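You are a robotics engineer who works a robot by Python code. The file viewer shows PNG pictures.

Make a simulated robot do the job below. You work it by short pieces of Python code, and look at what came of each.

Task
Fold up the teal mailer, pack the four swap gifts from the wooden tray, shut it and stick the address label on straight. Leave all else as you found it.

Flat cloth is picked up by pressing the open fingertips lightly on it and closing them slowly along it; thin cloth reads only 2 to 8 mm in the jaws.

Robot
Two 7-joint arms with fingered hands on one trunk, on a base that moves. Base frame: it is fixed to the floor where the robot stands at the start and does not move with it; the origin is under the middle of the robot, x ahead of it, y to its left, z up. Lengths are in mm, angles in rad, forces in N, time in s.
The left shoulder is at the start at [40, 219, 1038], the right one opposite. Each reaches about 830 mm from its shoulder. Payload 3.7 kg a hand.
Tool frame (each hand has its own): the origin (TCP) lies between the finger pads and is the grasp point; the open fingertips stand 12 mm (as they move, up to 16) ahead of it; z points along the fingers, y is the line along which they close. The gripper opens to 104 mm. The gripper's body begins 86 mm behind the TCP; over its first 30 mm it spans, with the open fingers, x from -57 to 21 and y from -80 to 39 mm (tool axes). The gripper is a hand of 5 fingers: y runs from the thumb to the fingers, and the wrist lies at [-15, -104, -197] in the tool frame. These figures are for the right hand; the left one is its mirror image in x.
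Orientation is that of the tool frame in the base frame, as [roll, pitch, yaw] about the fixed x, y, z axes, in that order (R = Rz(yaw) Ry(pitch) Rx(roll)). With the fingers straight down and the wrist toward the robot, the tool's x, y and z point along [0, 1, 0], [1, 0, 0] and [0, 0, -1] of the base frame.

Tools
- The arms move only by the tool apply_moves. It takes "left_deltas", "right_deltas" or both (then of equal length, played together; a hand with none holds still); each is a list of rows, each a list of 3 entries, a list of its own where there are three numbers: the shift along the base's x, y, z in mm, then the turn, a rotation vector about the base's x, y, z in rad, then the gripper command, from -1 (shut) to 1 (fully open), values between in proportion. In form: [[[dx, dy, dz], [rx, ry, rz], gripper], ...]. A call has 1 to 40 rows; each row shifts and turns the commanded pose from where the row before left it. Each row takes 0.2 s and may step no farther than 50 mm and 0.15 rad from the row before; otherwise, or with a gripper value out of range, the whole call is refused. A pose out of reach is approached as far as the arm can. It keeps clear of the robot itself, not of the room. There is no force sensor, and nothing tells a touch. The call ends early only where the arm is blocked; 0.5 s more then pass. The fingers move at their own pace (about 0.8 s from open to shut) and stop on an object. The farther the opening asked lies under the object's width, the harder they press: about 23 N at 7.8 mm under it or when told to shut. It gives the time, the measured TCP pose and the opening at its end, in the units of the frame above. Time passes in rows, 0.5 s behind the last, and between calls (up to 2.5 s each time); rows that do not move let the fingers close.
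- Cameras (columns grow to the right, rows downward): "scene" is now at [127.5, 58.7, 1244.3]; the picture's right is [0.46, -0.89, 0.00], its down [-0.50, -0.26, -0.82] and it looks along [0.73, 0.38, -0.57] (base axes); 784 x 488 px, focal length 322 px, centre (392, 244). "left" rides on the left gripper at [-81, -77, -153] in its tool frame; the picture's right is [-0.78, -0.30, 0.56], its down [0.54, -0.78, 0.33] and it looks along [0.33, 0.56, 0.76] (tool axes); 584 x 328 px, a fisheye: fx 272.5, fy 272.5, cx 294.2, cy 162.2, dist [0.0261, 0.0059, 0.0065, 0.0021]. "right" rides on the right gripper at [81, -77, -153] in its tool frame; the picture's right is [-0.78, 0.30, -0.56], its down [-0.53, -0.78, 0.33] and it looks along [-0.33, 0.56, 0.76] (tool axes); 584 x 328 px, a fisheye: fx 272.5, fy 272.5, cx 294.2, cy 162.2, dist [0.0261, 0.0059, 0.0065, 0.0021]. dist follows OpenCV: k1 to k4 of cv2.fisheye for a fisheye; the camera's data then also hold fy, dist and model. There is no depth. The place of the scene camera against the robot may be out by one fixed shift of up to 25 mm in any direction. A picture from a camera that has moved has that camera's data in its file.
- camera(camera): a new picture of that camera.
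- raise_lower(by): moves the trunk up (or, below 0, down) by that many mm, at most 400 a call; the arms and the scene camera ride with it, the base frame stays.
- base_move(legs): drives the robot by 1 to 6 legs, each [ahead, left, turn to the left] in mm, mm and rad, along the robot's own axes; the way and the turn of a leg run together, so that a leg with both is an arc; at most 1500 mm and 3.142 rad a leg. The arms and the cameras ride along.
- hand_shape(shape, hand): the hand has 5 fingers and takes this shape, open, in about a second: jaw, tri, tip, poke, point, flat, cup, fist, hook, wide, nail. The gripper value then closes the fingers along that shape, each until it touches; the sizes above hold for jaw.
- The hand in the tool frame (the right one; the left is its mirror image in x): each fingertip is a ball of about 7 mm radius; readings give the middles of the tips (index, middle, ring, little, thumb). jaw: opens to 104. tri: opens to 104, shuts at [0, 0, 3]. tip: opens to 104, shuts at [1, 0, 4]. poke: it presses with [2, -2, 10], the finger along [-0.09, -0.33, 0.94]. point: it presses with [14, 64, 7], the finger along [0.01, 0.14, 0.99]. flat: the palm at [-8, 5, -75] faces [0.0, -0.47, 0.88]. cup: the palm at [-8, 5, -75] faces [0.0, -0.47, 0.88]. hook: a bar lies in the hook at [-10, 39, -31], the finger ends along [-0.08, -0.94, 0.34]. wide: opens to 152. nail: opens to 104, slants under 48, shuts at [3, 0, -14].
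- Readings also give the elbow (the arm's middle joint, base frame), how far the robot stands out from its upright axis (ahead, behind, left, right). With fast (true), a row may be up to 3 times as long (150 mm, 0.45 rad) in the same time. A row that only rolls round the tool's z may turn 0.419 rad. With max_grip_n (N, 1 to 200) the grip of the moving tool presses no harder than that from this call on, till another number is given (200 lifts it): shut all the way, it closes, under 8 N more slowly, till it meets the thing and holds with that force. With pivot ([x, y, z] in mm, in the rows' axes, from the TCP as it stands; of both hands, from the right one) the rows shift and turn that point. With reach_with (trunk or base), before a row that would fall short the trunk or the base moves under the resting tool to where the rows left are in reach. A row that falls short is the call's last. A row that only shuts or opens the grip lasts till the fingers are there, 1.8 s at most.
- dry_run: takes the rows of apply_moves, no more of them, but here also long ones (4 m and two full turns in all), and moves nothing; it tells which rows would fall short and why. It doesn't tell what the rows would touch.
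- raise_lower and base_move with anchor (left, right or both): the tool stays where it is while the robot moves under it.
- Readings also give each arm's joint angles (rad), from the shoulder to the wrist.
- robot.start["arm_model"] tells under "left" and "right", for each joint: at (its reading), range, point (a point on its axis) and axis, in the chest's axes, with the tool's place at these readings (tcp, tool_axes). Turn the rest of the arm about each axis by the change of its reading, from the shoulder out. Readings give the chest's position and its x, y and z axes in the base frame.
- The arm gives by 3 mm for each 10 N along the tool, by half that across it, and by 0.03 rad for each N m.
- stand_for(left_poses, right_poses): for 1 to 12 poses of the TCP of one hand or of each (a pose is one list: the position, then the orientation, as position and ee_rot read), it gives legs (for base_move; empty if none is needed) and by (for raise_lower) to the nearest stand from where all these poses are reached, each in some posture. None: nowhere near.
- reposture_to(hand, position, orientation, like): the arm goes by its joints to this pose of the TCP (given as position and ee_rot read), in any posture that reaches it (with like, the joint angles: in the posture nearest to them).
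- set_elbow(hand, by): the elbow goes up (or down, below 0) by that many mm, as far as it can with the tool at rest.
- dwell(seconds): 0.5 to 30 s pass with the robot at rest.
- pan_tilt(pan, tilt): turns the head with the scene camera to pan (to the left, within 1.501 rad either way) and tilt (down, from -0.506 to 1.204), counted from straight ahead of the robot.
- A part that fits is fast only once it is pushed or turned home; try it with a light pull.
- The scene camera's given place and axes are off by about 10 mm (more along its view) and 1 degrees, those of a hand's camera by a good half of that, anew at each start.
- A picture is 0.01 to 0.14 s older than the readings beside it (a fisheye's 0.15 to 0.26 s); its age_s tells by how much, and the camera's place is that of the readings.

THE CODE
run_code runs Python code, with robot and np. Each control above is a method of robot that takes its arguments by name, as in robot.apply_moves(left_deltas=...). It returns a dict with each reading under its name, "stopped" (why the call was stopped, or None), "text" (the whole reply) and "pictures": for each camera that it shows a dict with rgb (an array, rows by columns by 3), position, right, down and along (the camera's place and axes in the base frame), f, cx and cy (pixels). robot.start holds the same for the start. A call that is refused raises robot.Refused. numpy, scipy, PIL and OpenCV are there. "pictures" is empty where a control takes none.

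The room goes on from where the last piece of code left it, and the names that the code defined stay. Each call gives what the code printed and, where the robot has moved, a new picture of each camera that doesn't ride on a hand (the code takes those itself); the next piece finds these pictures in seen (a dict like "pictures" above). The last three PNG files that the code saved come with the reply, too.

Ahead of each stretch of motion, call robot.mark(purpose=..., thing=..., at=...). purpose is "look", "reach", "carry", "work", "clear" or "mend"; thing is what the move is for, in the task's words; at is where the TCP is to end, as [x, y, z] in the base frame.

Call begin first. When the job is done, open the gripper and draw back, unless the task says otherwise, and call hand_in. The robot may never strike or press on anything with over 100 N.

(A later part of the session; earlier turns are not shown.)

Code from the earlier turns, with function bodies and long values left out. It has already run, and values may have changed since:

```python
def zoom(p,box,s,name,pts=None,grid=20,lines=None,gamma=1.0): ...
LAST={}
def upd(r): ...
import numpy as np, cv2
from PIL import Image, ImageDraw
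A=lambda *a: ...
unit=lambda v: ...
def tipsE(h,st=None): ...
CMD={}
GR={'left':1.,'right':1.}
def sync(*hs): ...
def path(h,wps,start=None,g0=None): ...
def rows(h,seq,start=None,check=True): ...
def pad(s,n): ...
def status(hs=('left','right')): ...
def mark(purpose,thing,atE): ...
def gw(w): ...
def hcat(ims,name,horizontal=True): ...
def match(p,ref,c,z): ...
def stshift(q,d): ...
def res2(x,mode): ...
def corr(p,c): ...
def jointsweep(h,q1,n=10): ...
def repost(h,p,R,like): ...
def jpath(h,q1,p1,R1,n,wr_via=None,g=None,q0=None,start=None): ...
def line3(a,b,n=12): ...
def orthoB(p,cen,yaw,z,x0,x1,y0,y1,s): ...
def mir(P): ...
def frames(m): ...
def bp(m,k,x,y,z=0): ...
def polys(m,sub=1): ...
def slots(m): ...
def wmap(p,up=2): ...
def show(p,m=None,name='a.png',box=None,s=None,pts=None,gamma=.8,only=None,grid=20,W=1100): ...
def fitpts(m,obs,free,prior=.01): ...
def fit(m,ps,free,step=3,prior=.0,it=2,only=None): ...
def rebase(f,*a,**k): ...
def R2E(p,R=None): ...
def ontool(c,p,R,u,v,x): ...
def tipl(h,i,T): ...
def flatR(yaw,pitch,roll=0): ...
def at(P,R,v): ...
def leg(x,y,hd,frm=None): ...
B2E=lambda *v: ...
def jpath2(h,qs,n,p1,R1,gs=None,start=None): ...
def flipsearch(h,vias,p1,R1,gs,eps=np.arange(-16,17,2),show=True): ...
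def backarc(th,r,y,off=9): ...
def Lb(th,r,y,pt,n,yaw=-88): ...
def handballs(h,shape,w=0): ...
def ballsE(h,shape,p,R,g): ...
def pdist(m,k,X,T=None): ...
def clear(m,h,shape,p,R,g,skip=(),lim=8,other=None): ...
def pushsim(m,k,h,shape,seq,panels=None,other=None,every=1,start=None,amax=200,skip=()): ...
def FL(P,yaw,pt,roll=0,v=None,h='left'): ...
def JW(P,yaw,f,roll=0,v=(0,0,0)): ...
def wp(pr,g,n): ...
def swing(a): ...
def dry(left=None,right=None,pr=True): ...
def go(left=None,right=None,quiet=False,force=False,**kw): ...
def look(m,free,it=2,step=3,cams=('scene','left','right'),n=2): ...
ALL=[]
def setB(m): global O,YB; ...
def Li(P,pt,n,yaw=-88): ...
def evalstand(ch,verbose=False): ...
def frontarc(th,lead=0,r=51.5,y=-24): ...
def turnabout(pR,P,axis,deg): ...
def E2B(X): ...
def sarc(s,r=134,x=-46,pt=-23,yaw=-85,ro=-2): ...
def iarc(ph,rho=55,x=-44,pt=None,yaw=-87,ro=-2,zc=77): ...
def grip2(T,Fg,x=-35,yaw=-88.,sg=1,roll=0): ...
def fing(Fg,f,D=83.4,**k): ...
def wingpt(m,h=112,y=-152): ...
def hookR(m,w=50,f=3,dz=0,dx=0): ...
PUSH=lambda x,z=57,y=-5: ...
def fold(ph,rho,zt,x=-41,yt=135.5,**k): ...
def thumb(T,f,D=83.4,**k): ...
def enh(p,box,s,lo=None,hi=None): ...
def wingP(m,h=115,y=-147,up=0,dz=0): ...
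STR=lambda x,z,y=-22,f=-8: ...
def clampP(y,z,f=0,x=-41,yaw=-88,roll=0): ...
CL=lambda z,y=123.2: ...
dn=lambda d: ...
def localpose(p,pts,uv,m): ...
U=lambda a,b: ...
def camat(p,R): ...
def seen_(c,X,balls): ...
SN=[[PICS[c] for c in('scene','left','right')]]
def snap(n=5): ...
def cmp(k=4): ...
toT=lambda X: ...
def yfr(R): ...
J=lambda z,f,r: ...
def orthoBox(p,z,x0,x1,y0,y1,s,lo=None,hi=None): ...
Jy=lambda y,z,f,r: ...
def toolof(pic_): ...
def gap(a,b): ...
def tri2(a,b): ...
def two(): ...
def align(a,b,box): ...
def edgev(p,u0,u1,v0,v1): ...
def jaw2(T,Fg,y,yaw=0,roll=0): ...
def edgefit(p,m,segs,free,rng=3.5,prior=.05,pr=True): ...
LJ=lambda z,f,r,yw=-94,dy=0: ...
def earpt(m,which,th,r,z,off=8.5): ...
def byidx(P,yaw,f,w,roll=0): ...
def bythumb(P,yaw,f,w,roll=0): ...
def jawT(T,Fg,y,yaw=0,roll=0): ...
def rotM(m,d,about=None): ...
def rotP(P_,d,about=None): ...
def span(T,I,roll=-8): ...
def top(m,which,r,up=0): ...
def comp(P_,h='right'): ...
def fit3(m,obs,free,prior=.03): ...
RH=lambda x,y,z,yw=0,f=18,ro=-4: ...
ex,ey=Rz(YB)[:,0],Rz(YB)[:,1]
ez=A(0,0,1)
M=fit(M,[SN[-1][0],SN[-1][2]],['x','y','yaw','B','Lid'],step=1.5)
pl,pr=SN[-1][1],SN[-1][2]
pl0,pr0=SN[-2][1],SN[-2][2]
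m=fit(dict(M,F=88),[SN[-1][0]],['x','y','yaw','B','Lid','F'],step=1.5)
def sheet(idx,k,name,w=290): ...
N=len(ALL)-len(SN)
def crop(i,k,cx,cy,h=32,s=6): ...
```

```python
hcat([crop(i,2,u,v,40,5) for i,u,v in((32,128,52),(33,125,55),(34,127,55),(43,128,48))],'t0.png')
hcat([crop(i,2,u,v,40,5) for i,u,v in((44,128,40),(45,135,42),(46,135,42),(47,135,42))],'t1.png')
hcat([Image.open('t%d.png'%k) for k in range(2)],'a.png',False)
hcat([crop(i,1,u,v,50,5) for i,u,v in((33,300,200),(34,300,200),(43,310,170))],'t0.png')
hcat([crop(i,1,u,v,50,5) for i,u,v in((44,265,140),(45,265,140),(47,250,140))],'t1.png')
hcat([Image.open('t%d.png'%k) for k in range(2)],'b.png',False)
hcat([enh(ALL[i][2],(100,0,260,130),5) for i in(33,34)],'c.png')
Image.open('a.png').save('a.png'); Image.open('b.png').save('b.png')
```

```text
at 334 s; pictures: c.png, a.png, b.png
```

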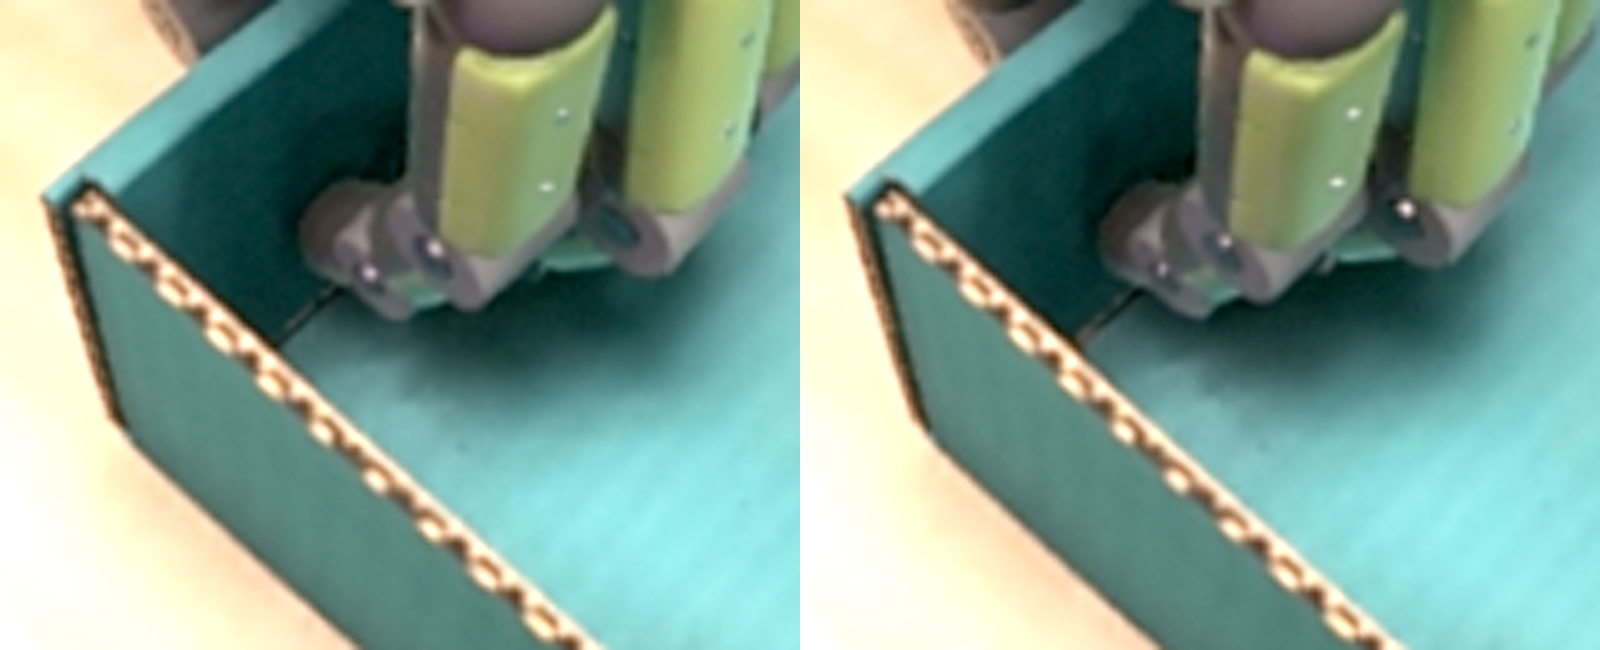

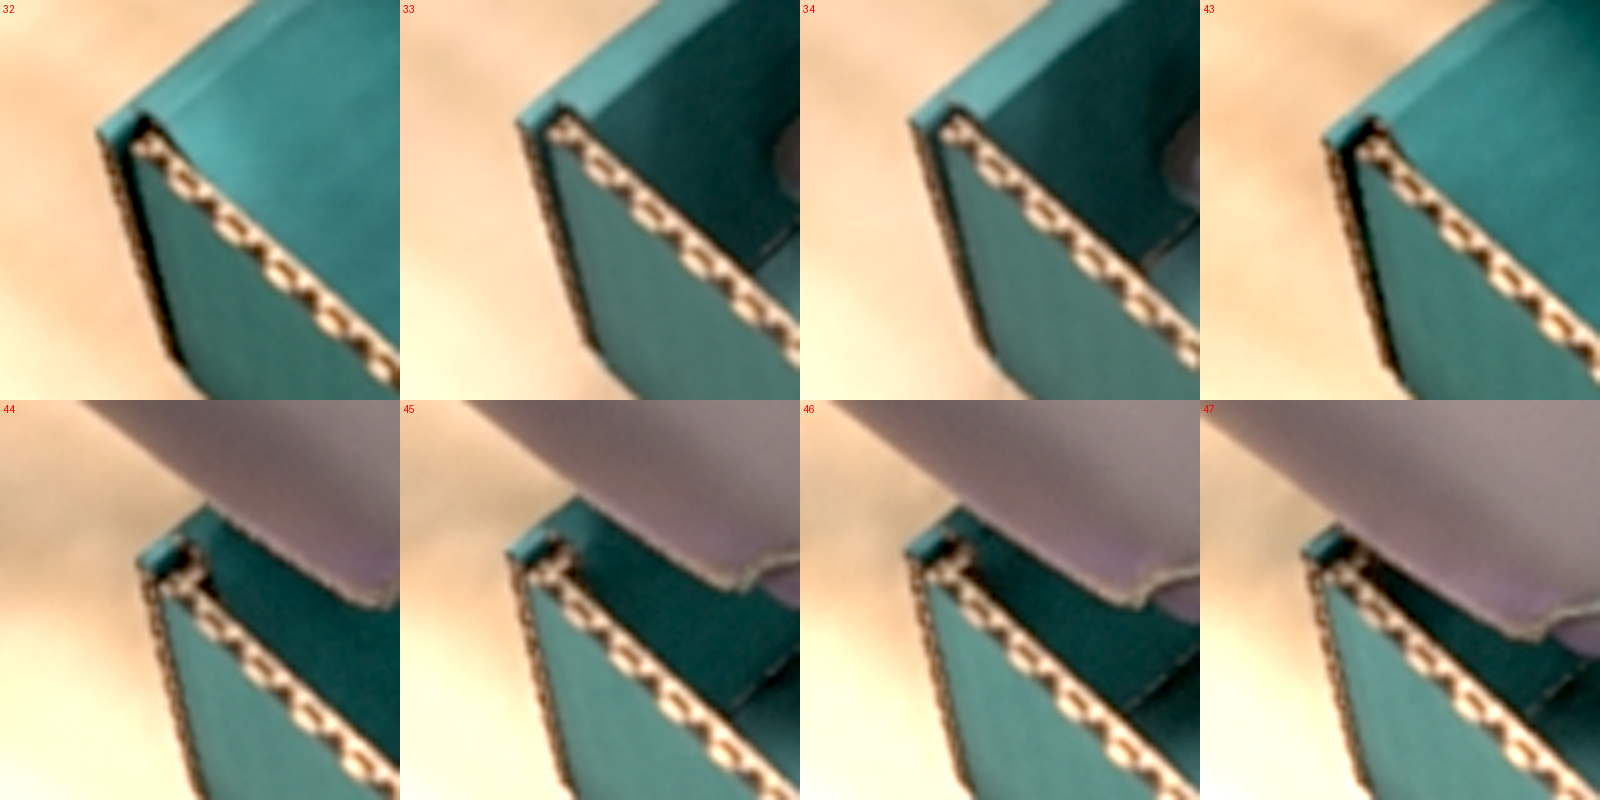

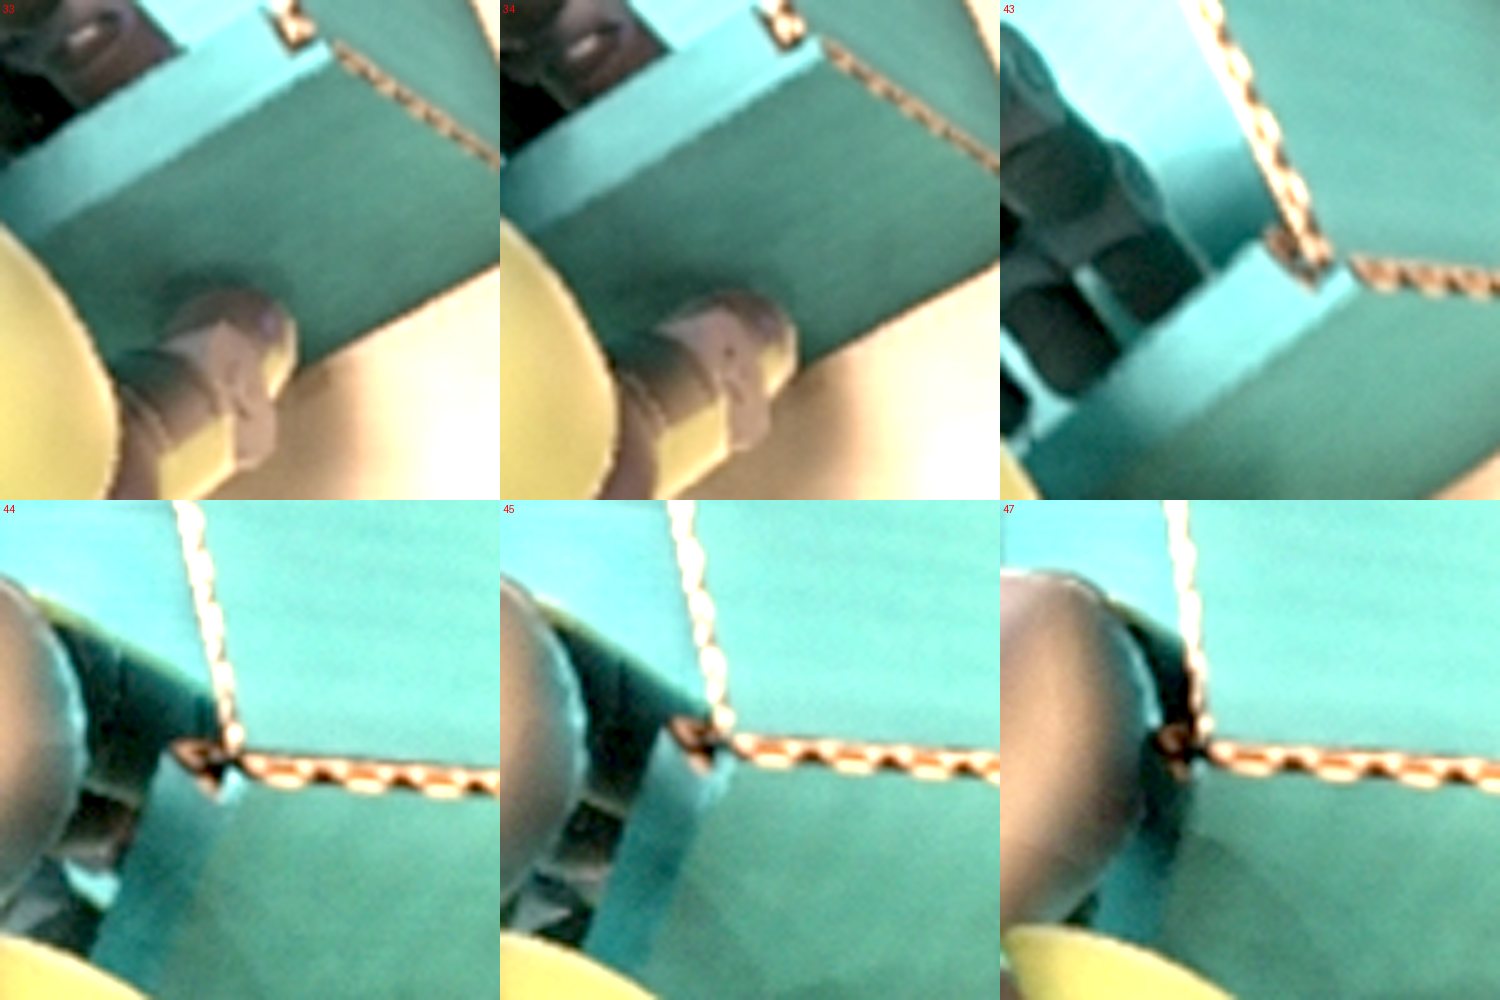

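```python
enh(ALL[35][1],(235,150,345,260),9).save('a.png')
hcat([enh(ALL[i][2],b,6) for i,b in((26,(130,40,260,130)),(42,(150,40,280,130)))],'b.png')
# flat right flap, from the right camera
ims=[]
for k in(7,11,12):
    p=SN[k][2]; Image.fromarray((255*(p['rgb']/255)**.7).astype(np.uint8)).save('t%d.png'%len(ims)); ims.append(Image.open('t%d.png'%len(ims)))
hcat(ims,'c.png'); Image.open('a.png').save('a.png'); Image.open('b.png').save('b.png')
```

```text
at 334 s; pictures: c.png, a.png, b.png
```

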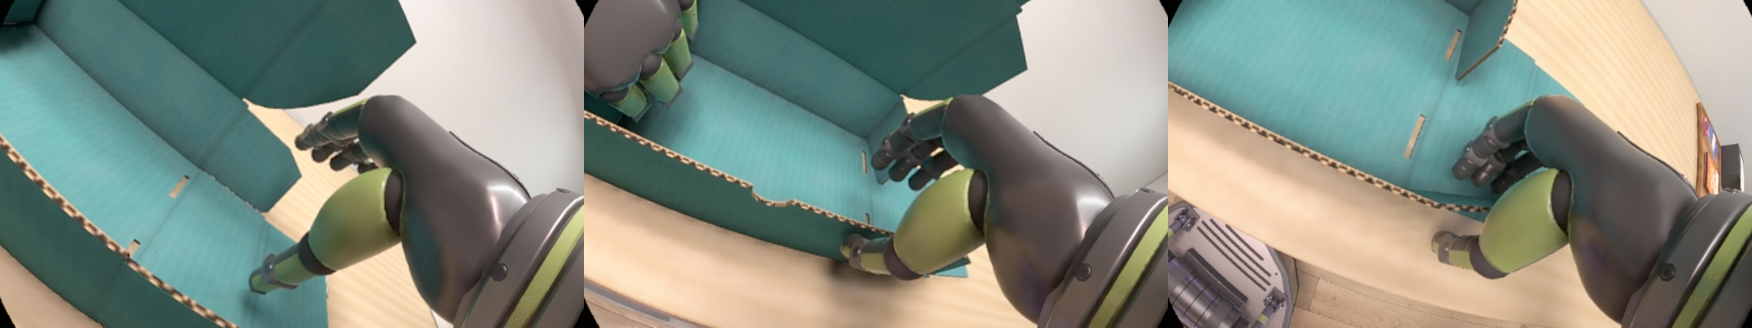

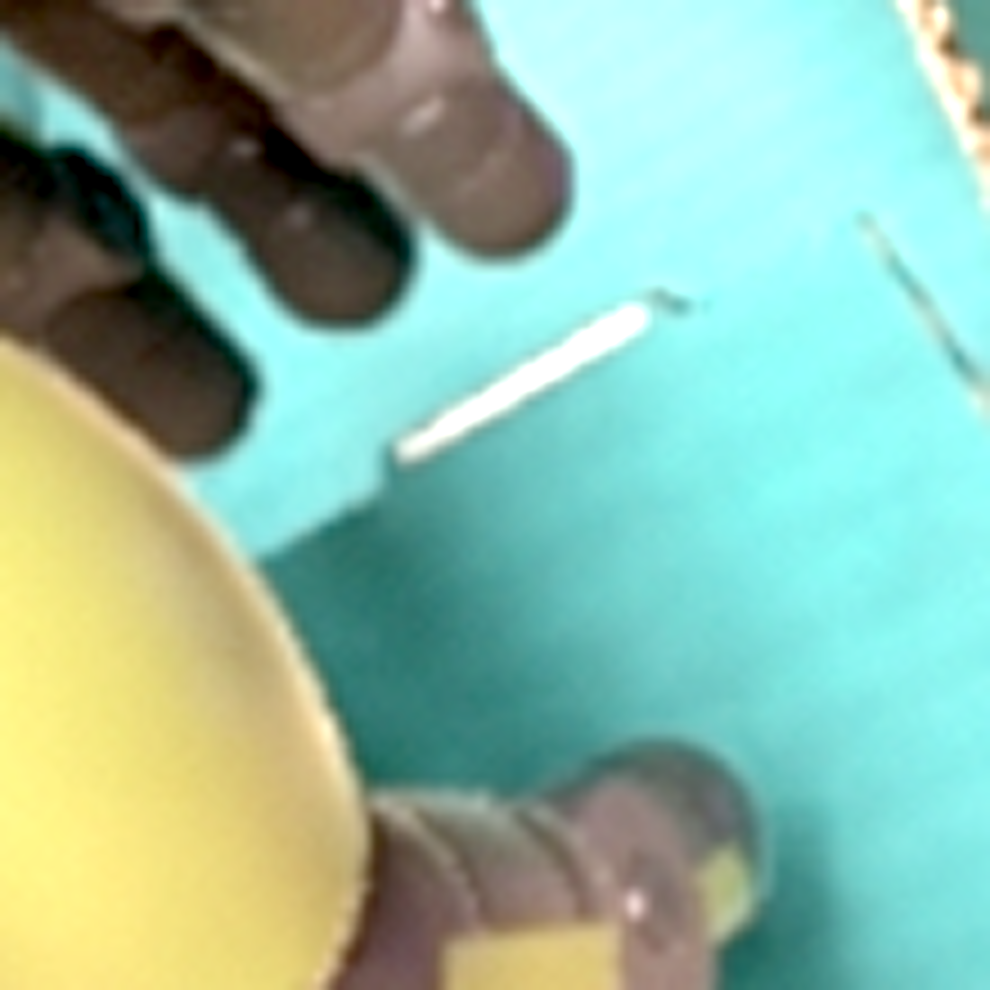

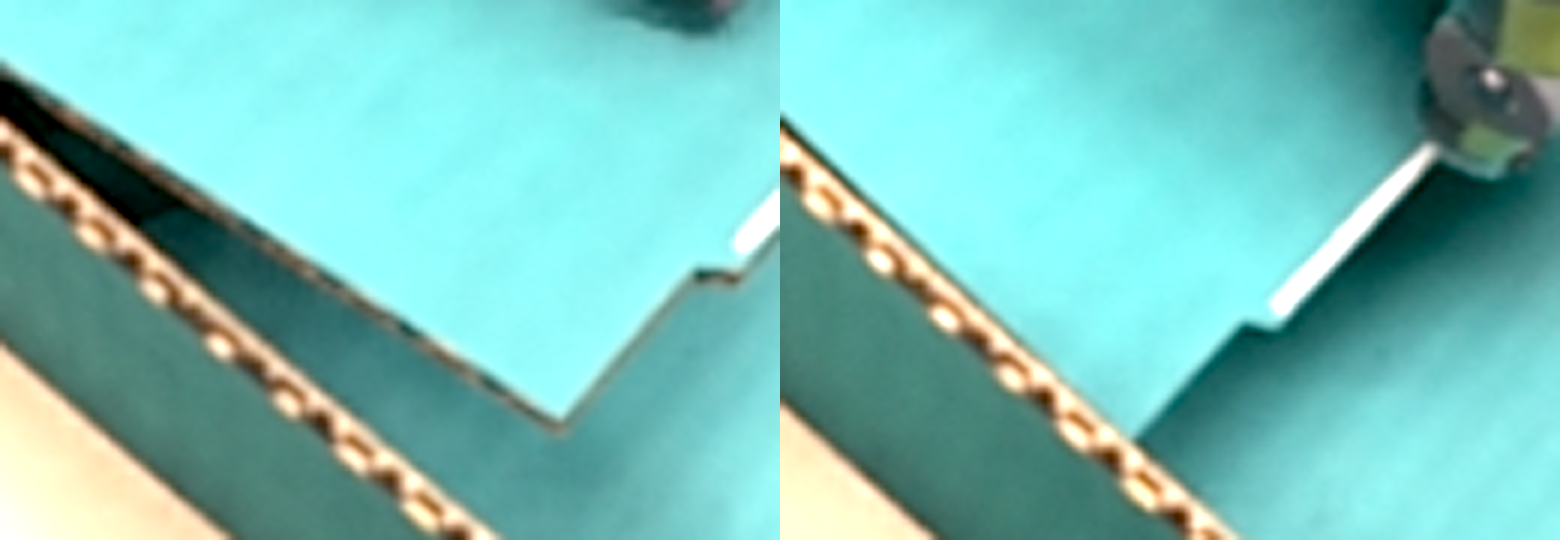

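```python
def raw(left=None,right=None,**kw):
    S={h:s for h,s in(('left',left),('right',right)) if s}; n=max(len(s) for s in S.values()); S={h:pad(s,n) for h,s in S.items()}
    r=upd(robot.apply_moves(**{h+'_deltas':rows(h,s) for h,s in S.items()},**kw))
    for h,s in S.items(): CMD[h]=s[-1][:2]; GR[h]=s[-1][2]
    if r['stopped']: print('STOPPED',r['stopped'],r['text'][-500:]); sync(*S)
    status(); return r
mark('work','left inner wall of the teal mailer: press its top down',CMD['right'][0]-ez*4)
go(left=[(*CMD['left'],-1)],max_grip_n=3,force=True,quiet=True)
pc,Rc=CMD['right']
raw(right=path('right',[(pc-ez*5-ey*.7,Rc,None,2)]),max_grip_n=200)
snap(6); pl,pr=SN[-1][1],SN[-1][2]
zoom(pl,(300,70,360,120),14,'t0.png',gamma=.55,grid=5); zoom(pr,(250,175,300,225),14,'t1.png',gamma=.55,grid=5)
hcat([Image.open('t0.png'),Image.open('t1.png')],'a.png'); print([E2B(t).round(1) for t in tipsE('right')],LAST['right_fingertips'],LAST['left_fingertips'])
```

```text
left at [ 571.8 1047.   873.8] err [-1.2  1.8 -0.2] rot err [0.1 0.1 0.1] w 5.0 elbow [ 433. 1417. 1081.] q [1.12, 0.87, -1.3, 1.65, -1.37, 0.89, 2.43]
right at [ 505.9 1025.4  932.7] err [-1.9  3.6 15.6] rot err [ 0.7 -1.8  0.3] w 18.5 elbow [269. 712. 997.] q [0.98, 0.23, -1.44, 2.08, -0.03, -1.47, 1.16]
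[array([-64.6, 118.6,  83.9]), array([-64.4, 103.1,  84.9]), array([-69.9,  86.6,  86.6]), array([-75.3,  71.8,  99.2]), array([-88.5, 113.7,  74.3])] [[4.9, 13.8, 3.2], [-10.6, 14.4, 3.6], [-27.3, 10.2, 0.8], [-43.1, 11.2, -11.7], [0.0, -11.8, 1.1]] [[-6.6, 11.9, 4.8], [11.3, 9.3, 3.8], [27.6, 6.3, -0.1], [41.4, 14.0, -13.6], [-0.5, -9.6, 2.6]]
at 336 s; pictures: scene, t0.png, t1.png, a.png
```

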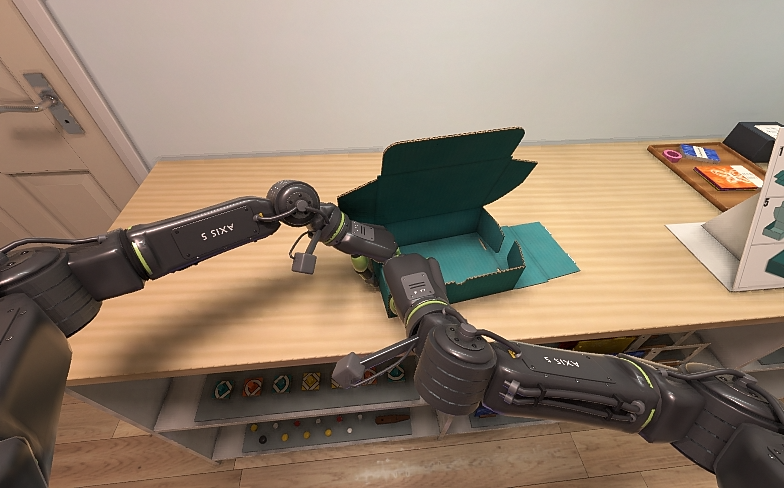

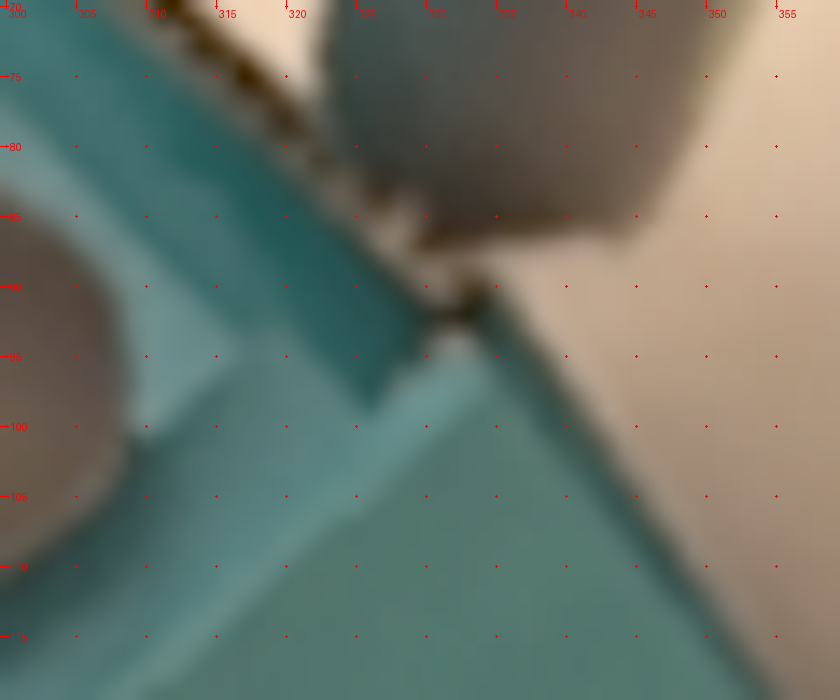

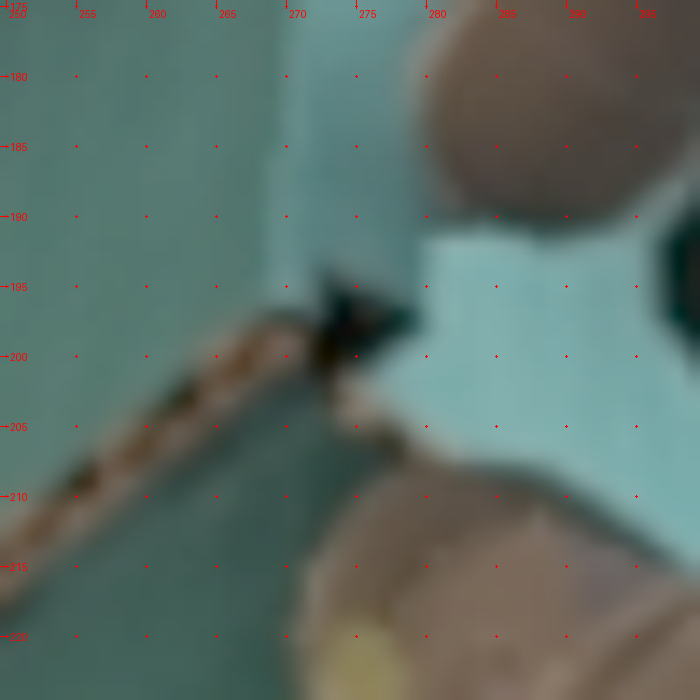

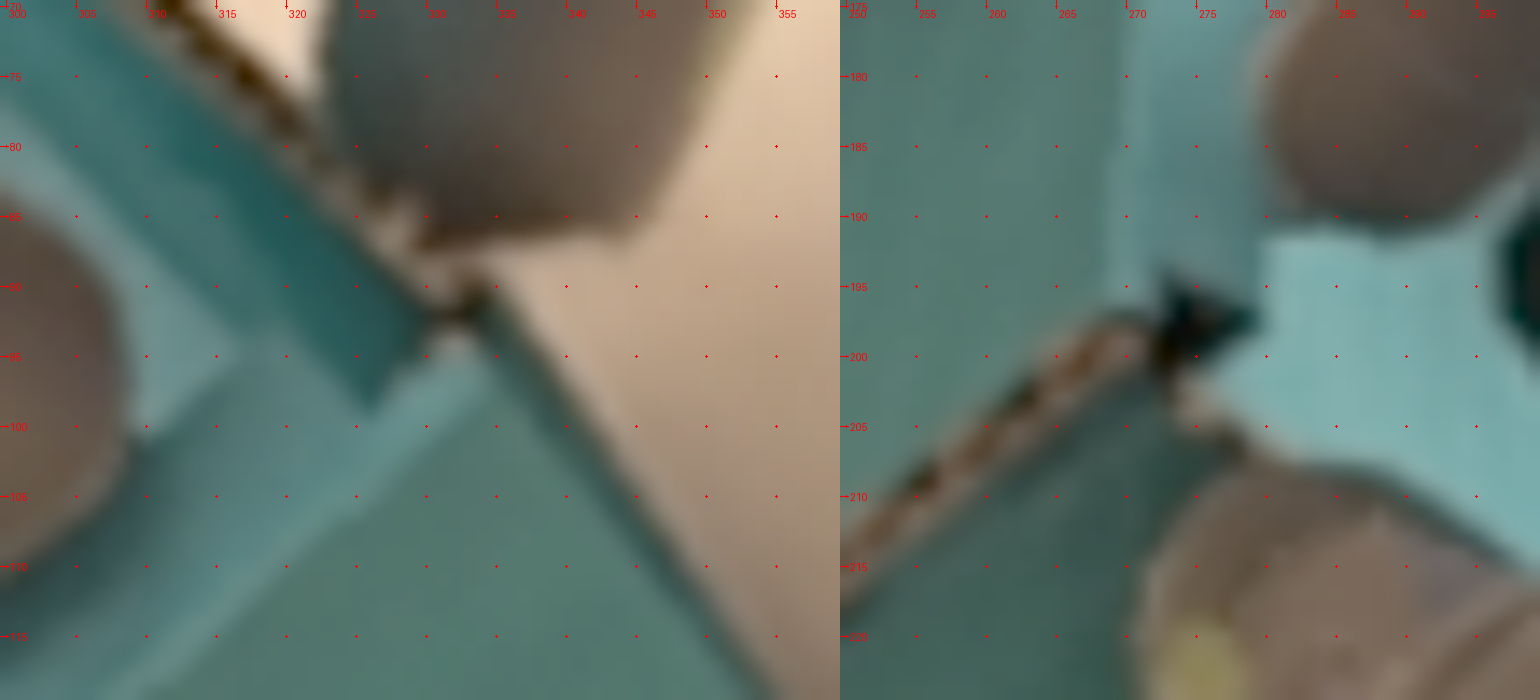

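```python
pc,Rc=CMD['right']
raw(right=path('right',[(pc-ez*4+ex*.8,Rc,None,2)]),max_grip_n=200)
snap(6); pl,pr=SN[-1][1],SN[-1][2]
zoom(pl,(300,70,360,120),14,'t0.png',gamma=.55,grid=5); zoom(pr,(250,175,300,225),14,'t1.png',gamma=.55,grid=5)
hcat([Image.open('t0.png'),Image.open('t1.png')],'a.png'); print([E2B(t).round(1) for t in tipsE('right')],LAST['right_fingertips'],LAST['left_fingertips'])
hcat([enh(s[2],(235,135,315,225),5) for s in SN[-4:]],'b.png'); Image.open('a.png').save('a.png')
```

```text
left at [ 571.4 1046.9  874.2] err [-1.6  1.7  0.2] rot err [0.  0.  0.1] w 5.3 elbow [ 433. 1417. 1081.] q [1.12, 0.87, -1.3, 1.65, -1.37, 0.89, 2.43]
right at [ 505.8 1025.6  932.2] err [-2.7  3.7 19.1] rot err [ 1.  -2.2  0.4] w 18.7 elbow [265. 714. 995.] q [0.97, 0.23, -1.44, 2.08, -0.04, -1.46, 1.16]
[array([-64.7, 118.8,  83.5]), array([-64.4, 103.3,  84.5]), array([-69.9,  86.9,  86.1]), array([-75.4,  72. ,  98.6]), array([-88.4, 114. ,  73.7])] [[4.9, 13.8, 3.2], [-10.6, 14.4, 3.6], [-27.3, 10.2, 0.8], [-43.1, 11.2, -11.7], [0.0, -11.8, 1.1]] [[-6.6, 11.9, 4.8], [11.3, 9.3, 3.8], [27.6, 6.3, -0.1], [41.4, 14.0, -13.6], [-0.2, -11.1, 3.0]]
at 336 s; pictures: scene, t1.png, b.png, a.png
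```

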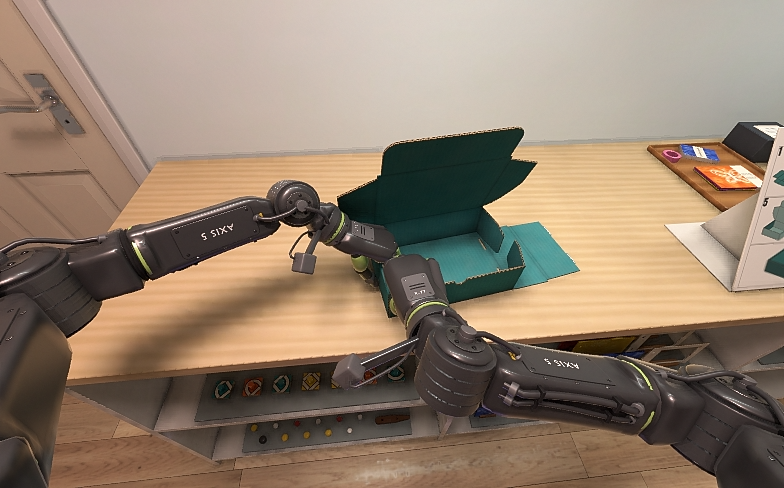

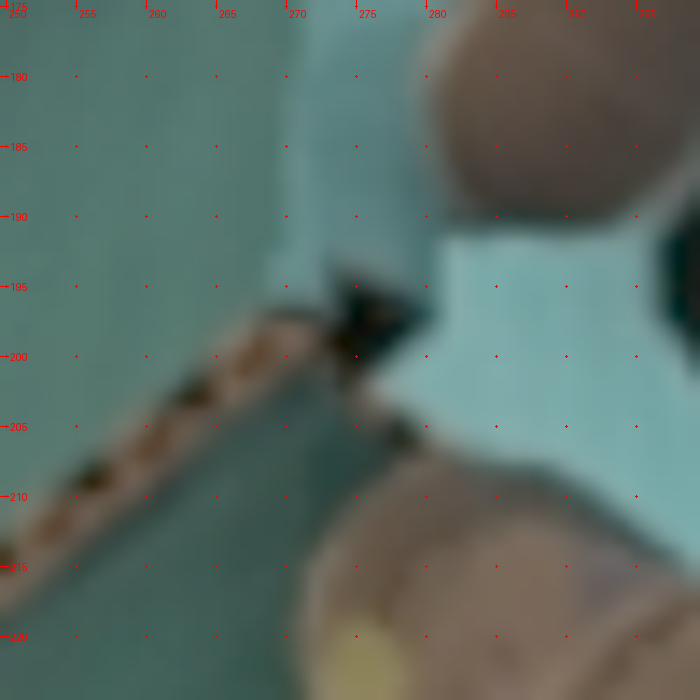

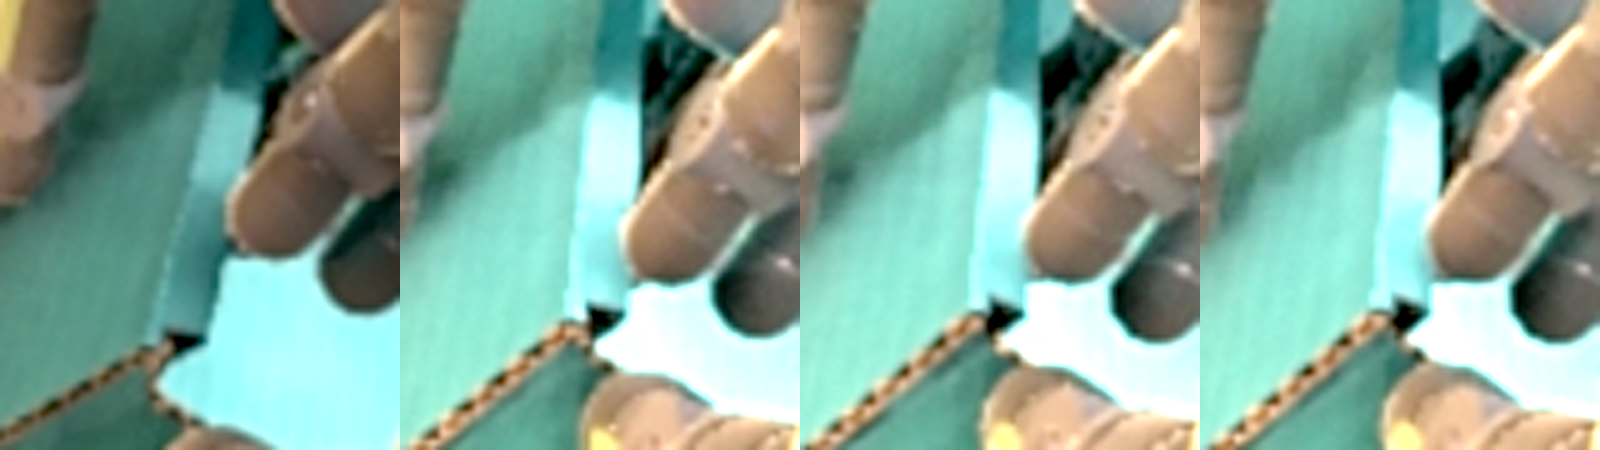

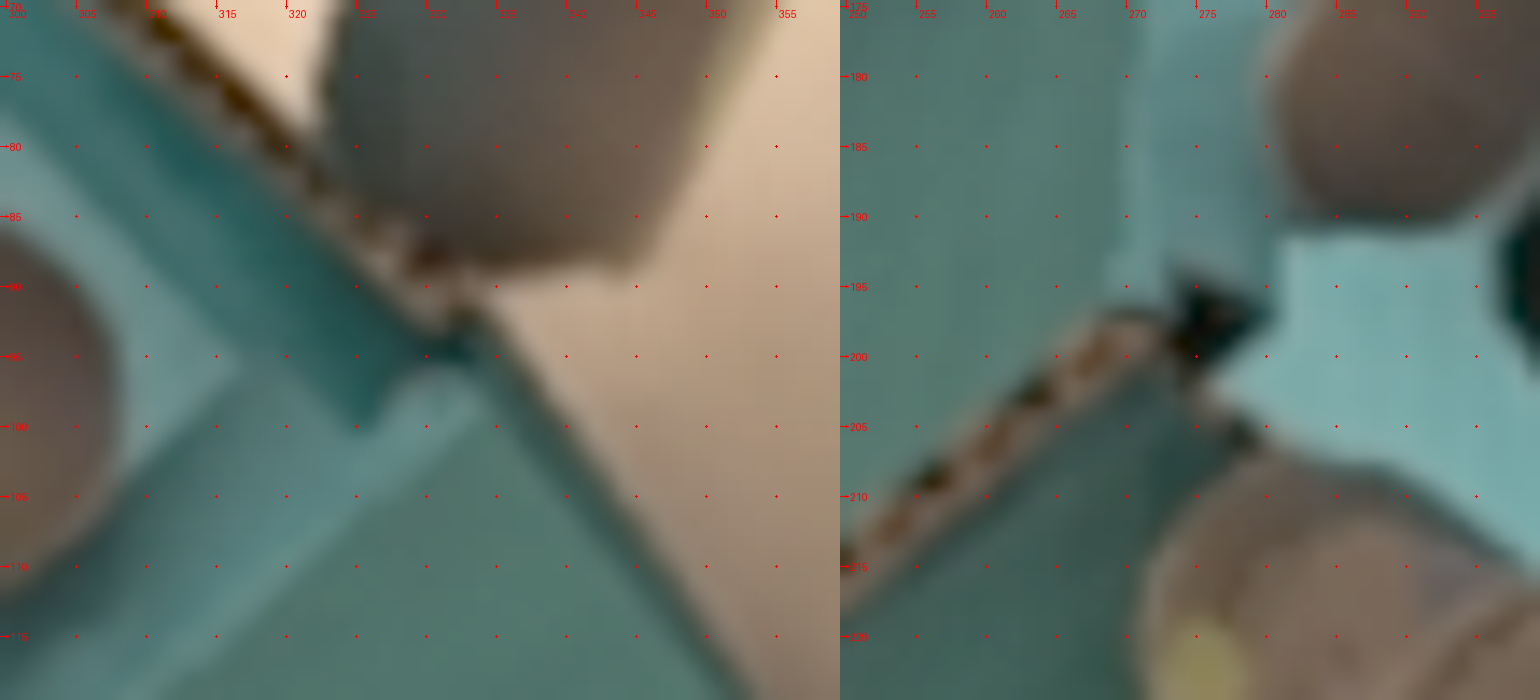

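```python
pc,Rc=CMD['right']
mark('work','left inner wall of the teal mailer: check that the tabs hold',pc+ez*21)
raw(right=path('right',[(pc+ez*21+ey*1,Rc,None,3)]),max_grip_n=200)
snap(4)
pcl,Rcl=CMD['left']; tyl=Rcl[:,1]*A(1,1,0)
go(left=path('left',[(pcl+unit(tyl)*6,Rcl,gw(18),2)]),max_grip_n=200,force=True)
snap(4)
hcat([enh(s[1],(230,50,400,220),3) for s in SN[-3:]],'t0.png'); hcat([enh(s[2],(190,100,360,270),3) for s in SN[-3:]],'t1.png')
hcat([Image.open('t0.png'),Image.open('t1.png')],'a.png',False); print(LAST['left_fingertips'])
hcat([enh(s[0],(345,215,425,325),6) for s in SN[-2:]],'b.png'); Image.open('a.png').save('a.png')
```

```text
left at [ 571.9 1046.7  874.8] err [-1.1  1.5  0.8] rot err [0.1 0.2 0.1] w 5.4 elbow [ 436. 1418. 1080.] q [1.12, 0.87, -1.3, 1.66, -1.38, 0.89, 2.44]
right at [ 509.8 1024.2  934.4] err [1.4 1.3 0.3] rot err [ 0.1 -0.2  0.2] w 15.7 elbow [ 274.  716. 1003.] q [1.0, 0.22, -1.43, 2.08, 0.01, -1.5, 1.15]
left at [ 571.  1041.8  876.2] err [-1.9  2.7  2.2] rot err [0.1 0.2 0.1] w 17.6 elbow [ 436. 1414. 1084.] q [1.13, 0.86, -1.3, 1.65, -1.38, 0.89, 2.45]
[[-6.3, 16.8, 5.0], [10.9, 15.5, 3.9], [27.7, 15.5, 0.1], [42.5, 18.2, -12.7], [0.1, -18.6, 3.2]]
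at 338 s; pictures: scene, t1.png, b.png, a.png
```

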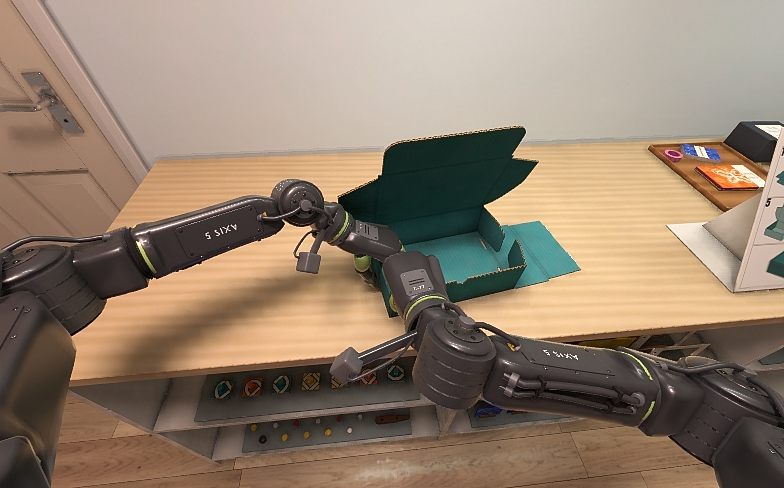

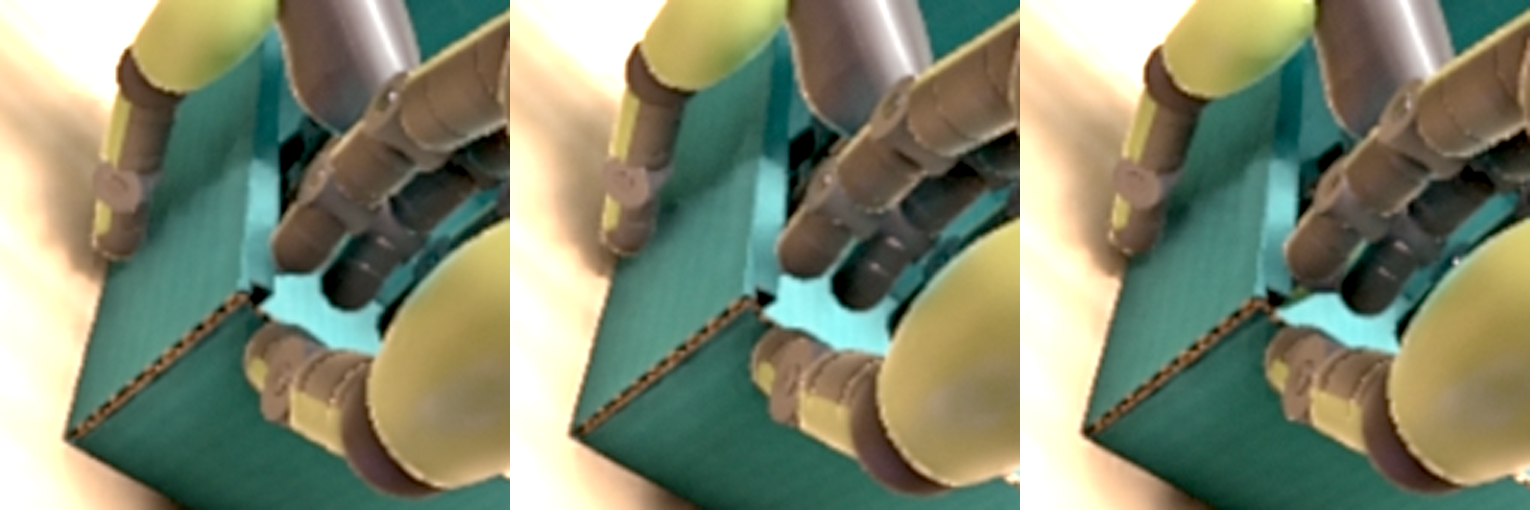

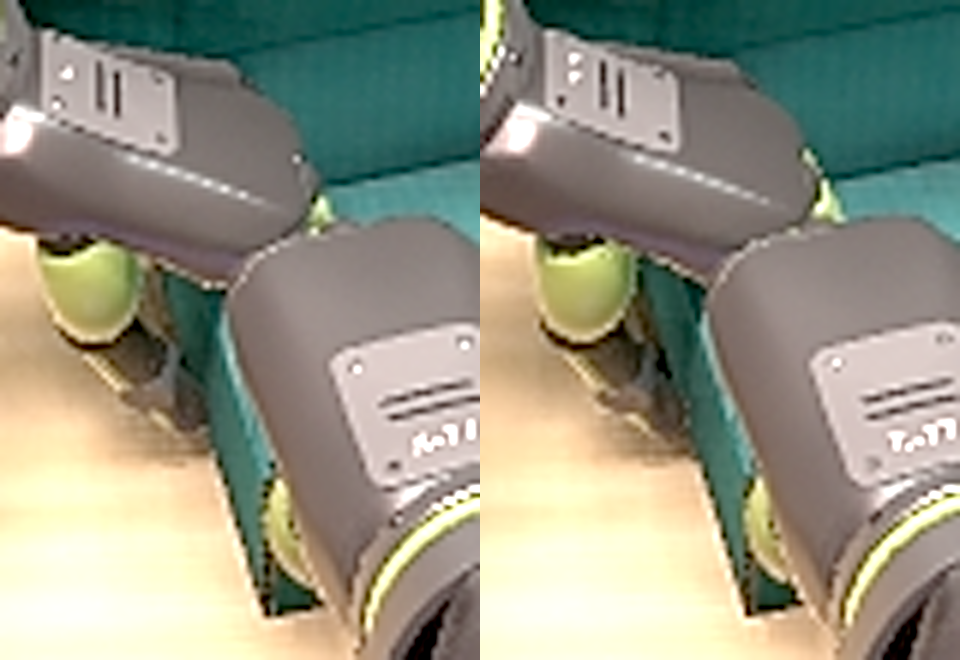

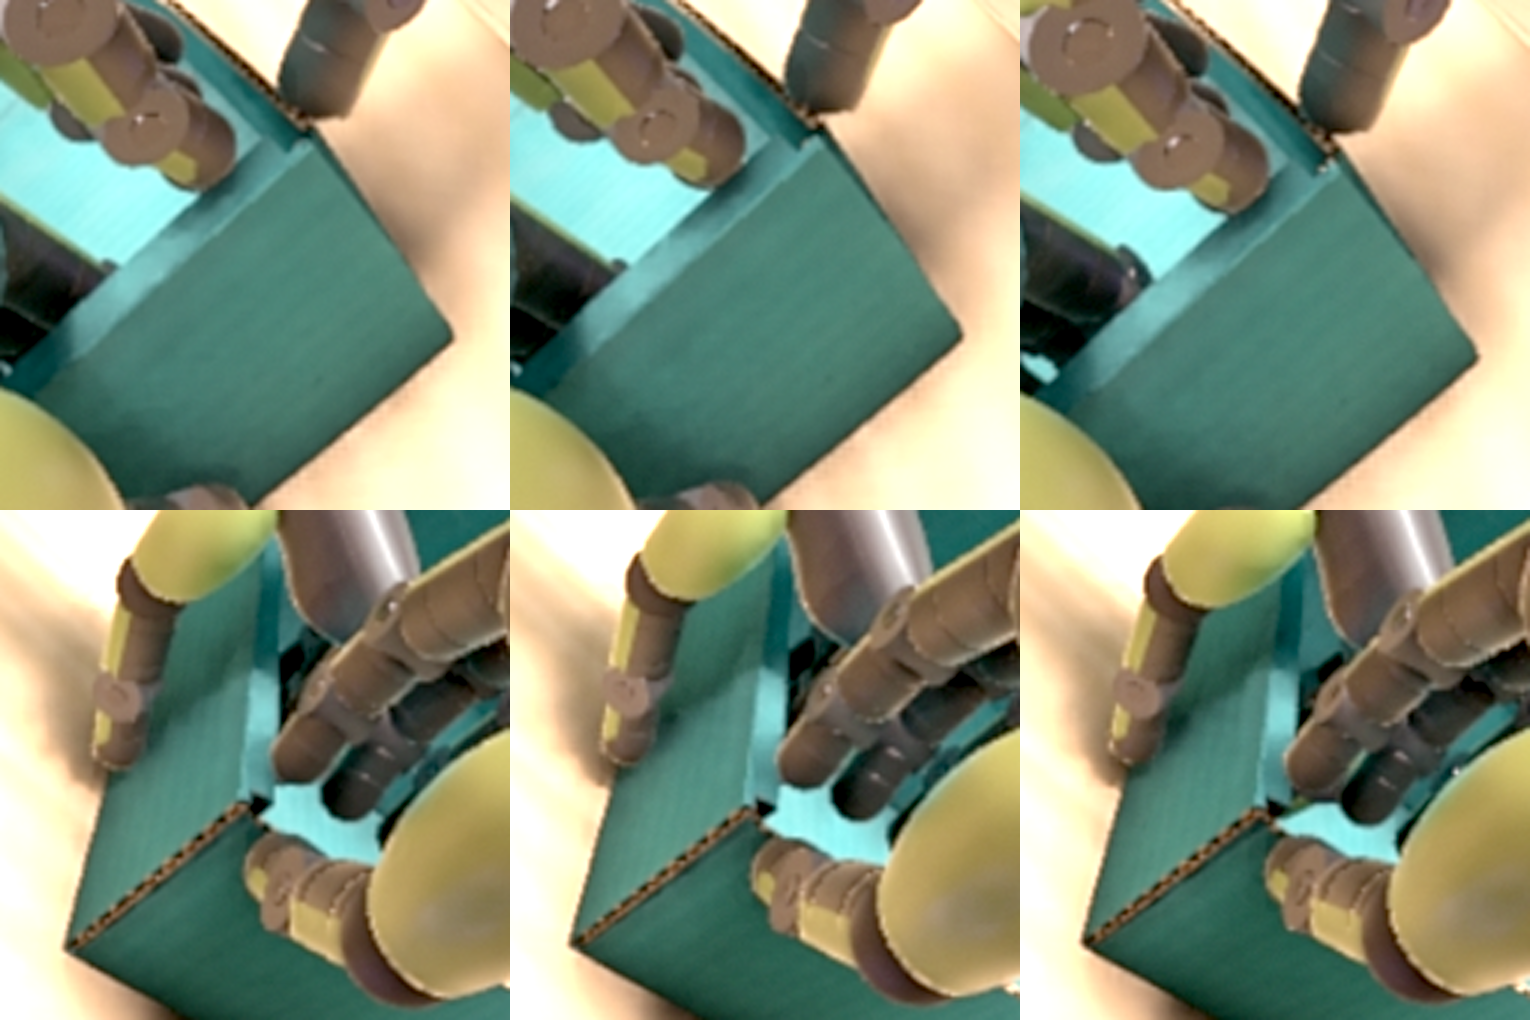

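```python
hcat([enh(s[2],(258,182,298,222),12) for s in SN[-3:]],'a.png')
hcat([enh(s[1],b,12) for s,b in zip(SN[-3:],((305,80,345,120),(305,80,345,120),(310,88,350,128)))],'b.png')
print([E2B(t).round(1) for t in tipsE('right')]); print([E2B(t).round(1) for t in tipsE('left')])
```

```text
[array([-62.6, 117.7,  85.4]), array([-64.3, 101.3,  86.7]), array([-68.3,  84.6,  88.6]), array([-72.3,  69.9, 101.3]), array([-85.6, 111.8,  75.1])]
[array([-21. , 103.6,  21.4]), array([ -3.8, 101.9,  22. ]), array([12.8, 99.2, 25.4]), array([27.5, 95.3, 38.1]), array([ -8.3, 137.2,  18.8])]
at 338 s; pictures: a.png, b.png
```

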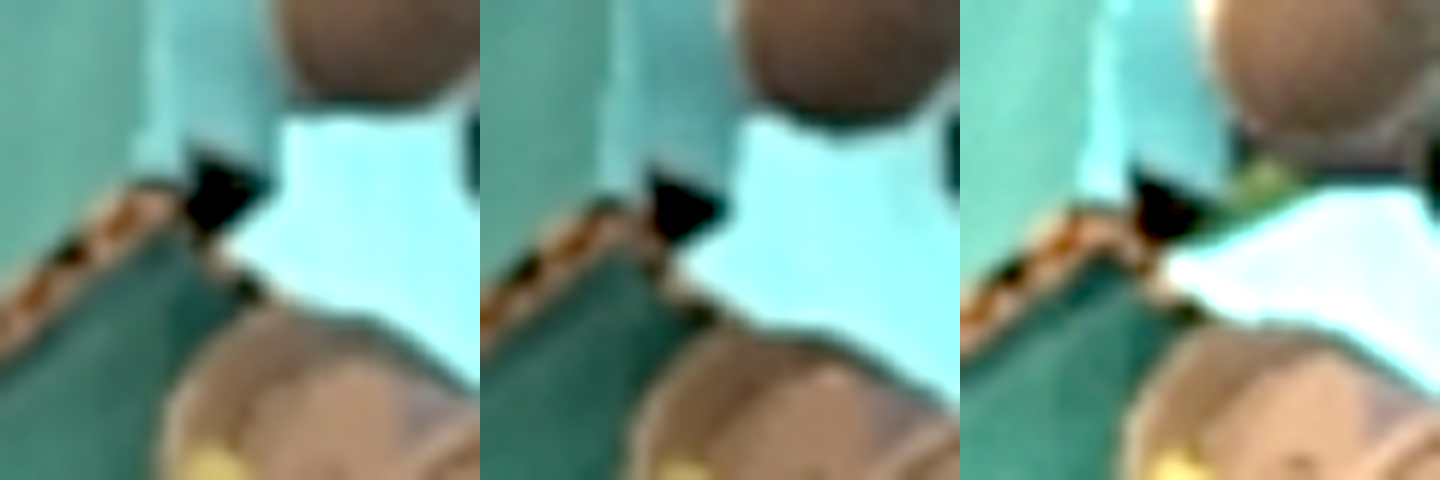

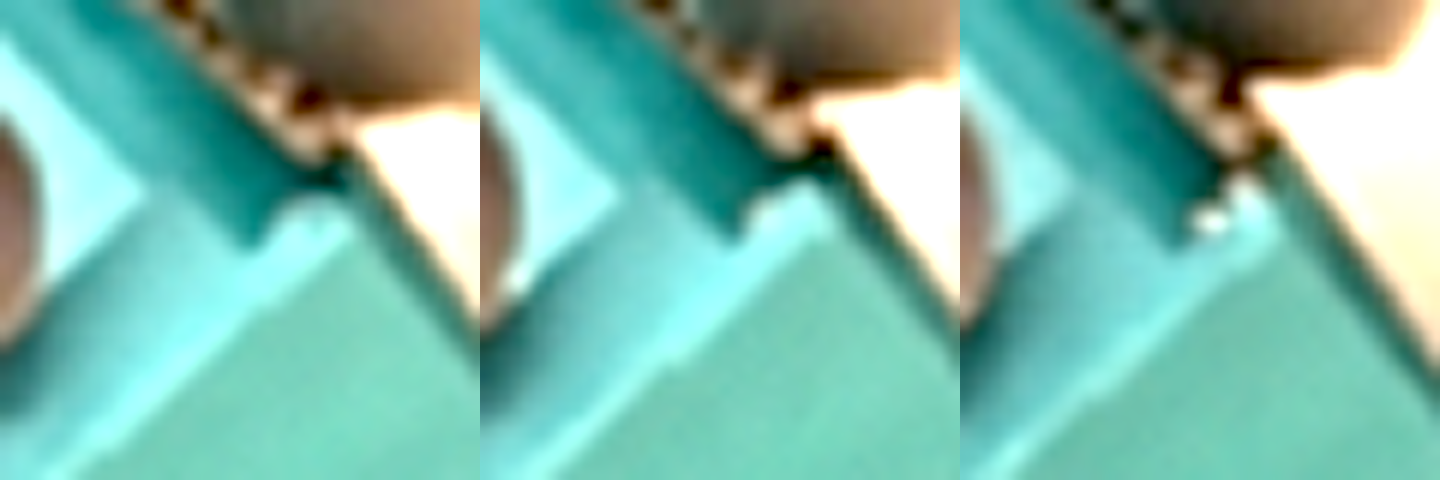

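```python
import inspect
snap(5)
ps=SN[-1]
for p,n in zip(ps,'abc'):
    show(p,None,n+'.png',grid=40)
print(M); status()
for h in('left','right'): print(h,E2B(tipsE(h)).round(1))
```

```text
a.png box (0, 0, 784, 488) s 1.4
b.png box (0, 0, 584, 328) s 1.9
c.png box (0, 0, 584, 328) s 1.9
{'x': 601.9, 'y': 925.9, 'z': 852, 'yaw': 9.4, 'pitch': 0, 'roll': 0, 'F': 85.5, 'B': 89.0, 'Lid': 20.2, 'T': 0, 'eFl': 90, 'eBl': 95, 'Wl': 5, 'Sl': 90, 'Pl': 58, 'Il': 122, 'eFr': 80, 'eBr': 84, 'Wr': 0, 'Sr': 0, 'Pr': 0.0, 'Ir': 0.0}
left at [ 571.  1041.8  876.2] err [-1.9  2.7  2.2] rot err [0.1 0.2 0.1] w 17.6 elbow [ 436. 1414. 1084.] q [1.13, 0.86, -1.3, 1.65, -1.38, 0.89, 2.45]
right at [ 509.5 1024.   934.6] err [1.2 1.1 0.5] rot err [ 0.1 -0.1  0.2] w 14.2 elbow [ 274.  716. 1003.] q [1.0, 0.22, -1.43, 2.08, 0.02, -1.5, 1.15]
left [[-21.  103.6  21.4]
 [ -3.8 101.9  22. ]
 [ 12.8  99.2  25.4]
 [ 27.5  95.3  38.1]
 [ -8.3 137.2  18.8]]
right [[-62.6 117.7  85.4]
 [-64.3 101.3  86.7]
 [-68.3  84.6  88.6]
 [-72.3  69.9 101.3]
 [-85.6 111.8  75.1]]
at 338 s; pictures: a.png, b.png, c.png
```

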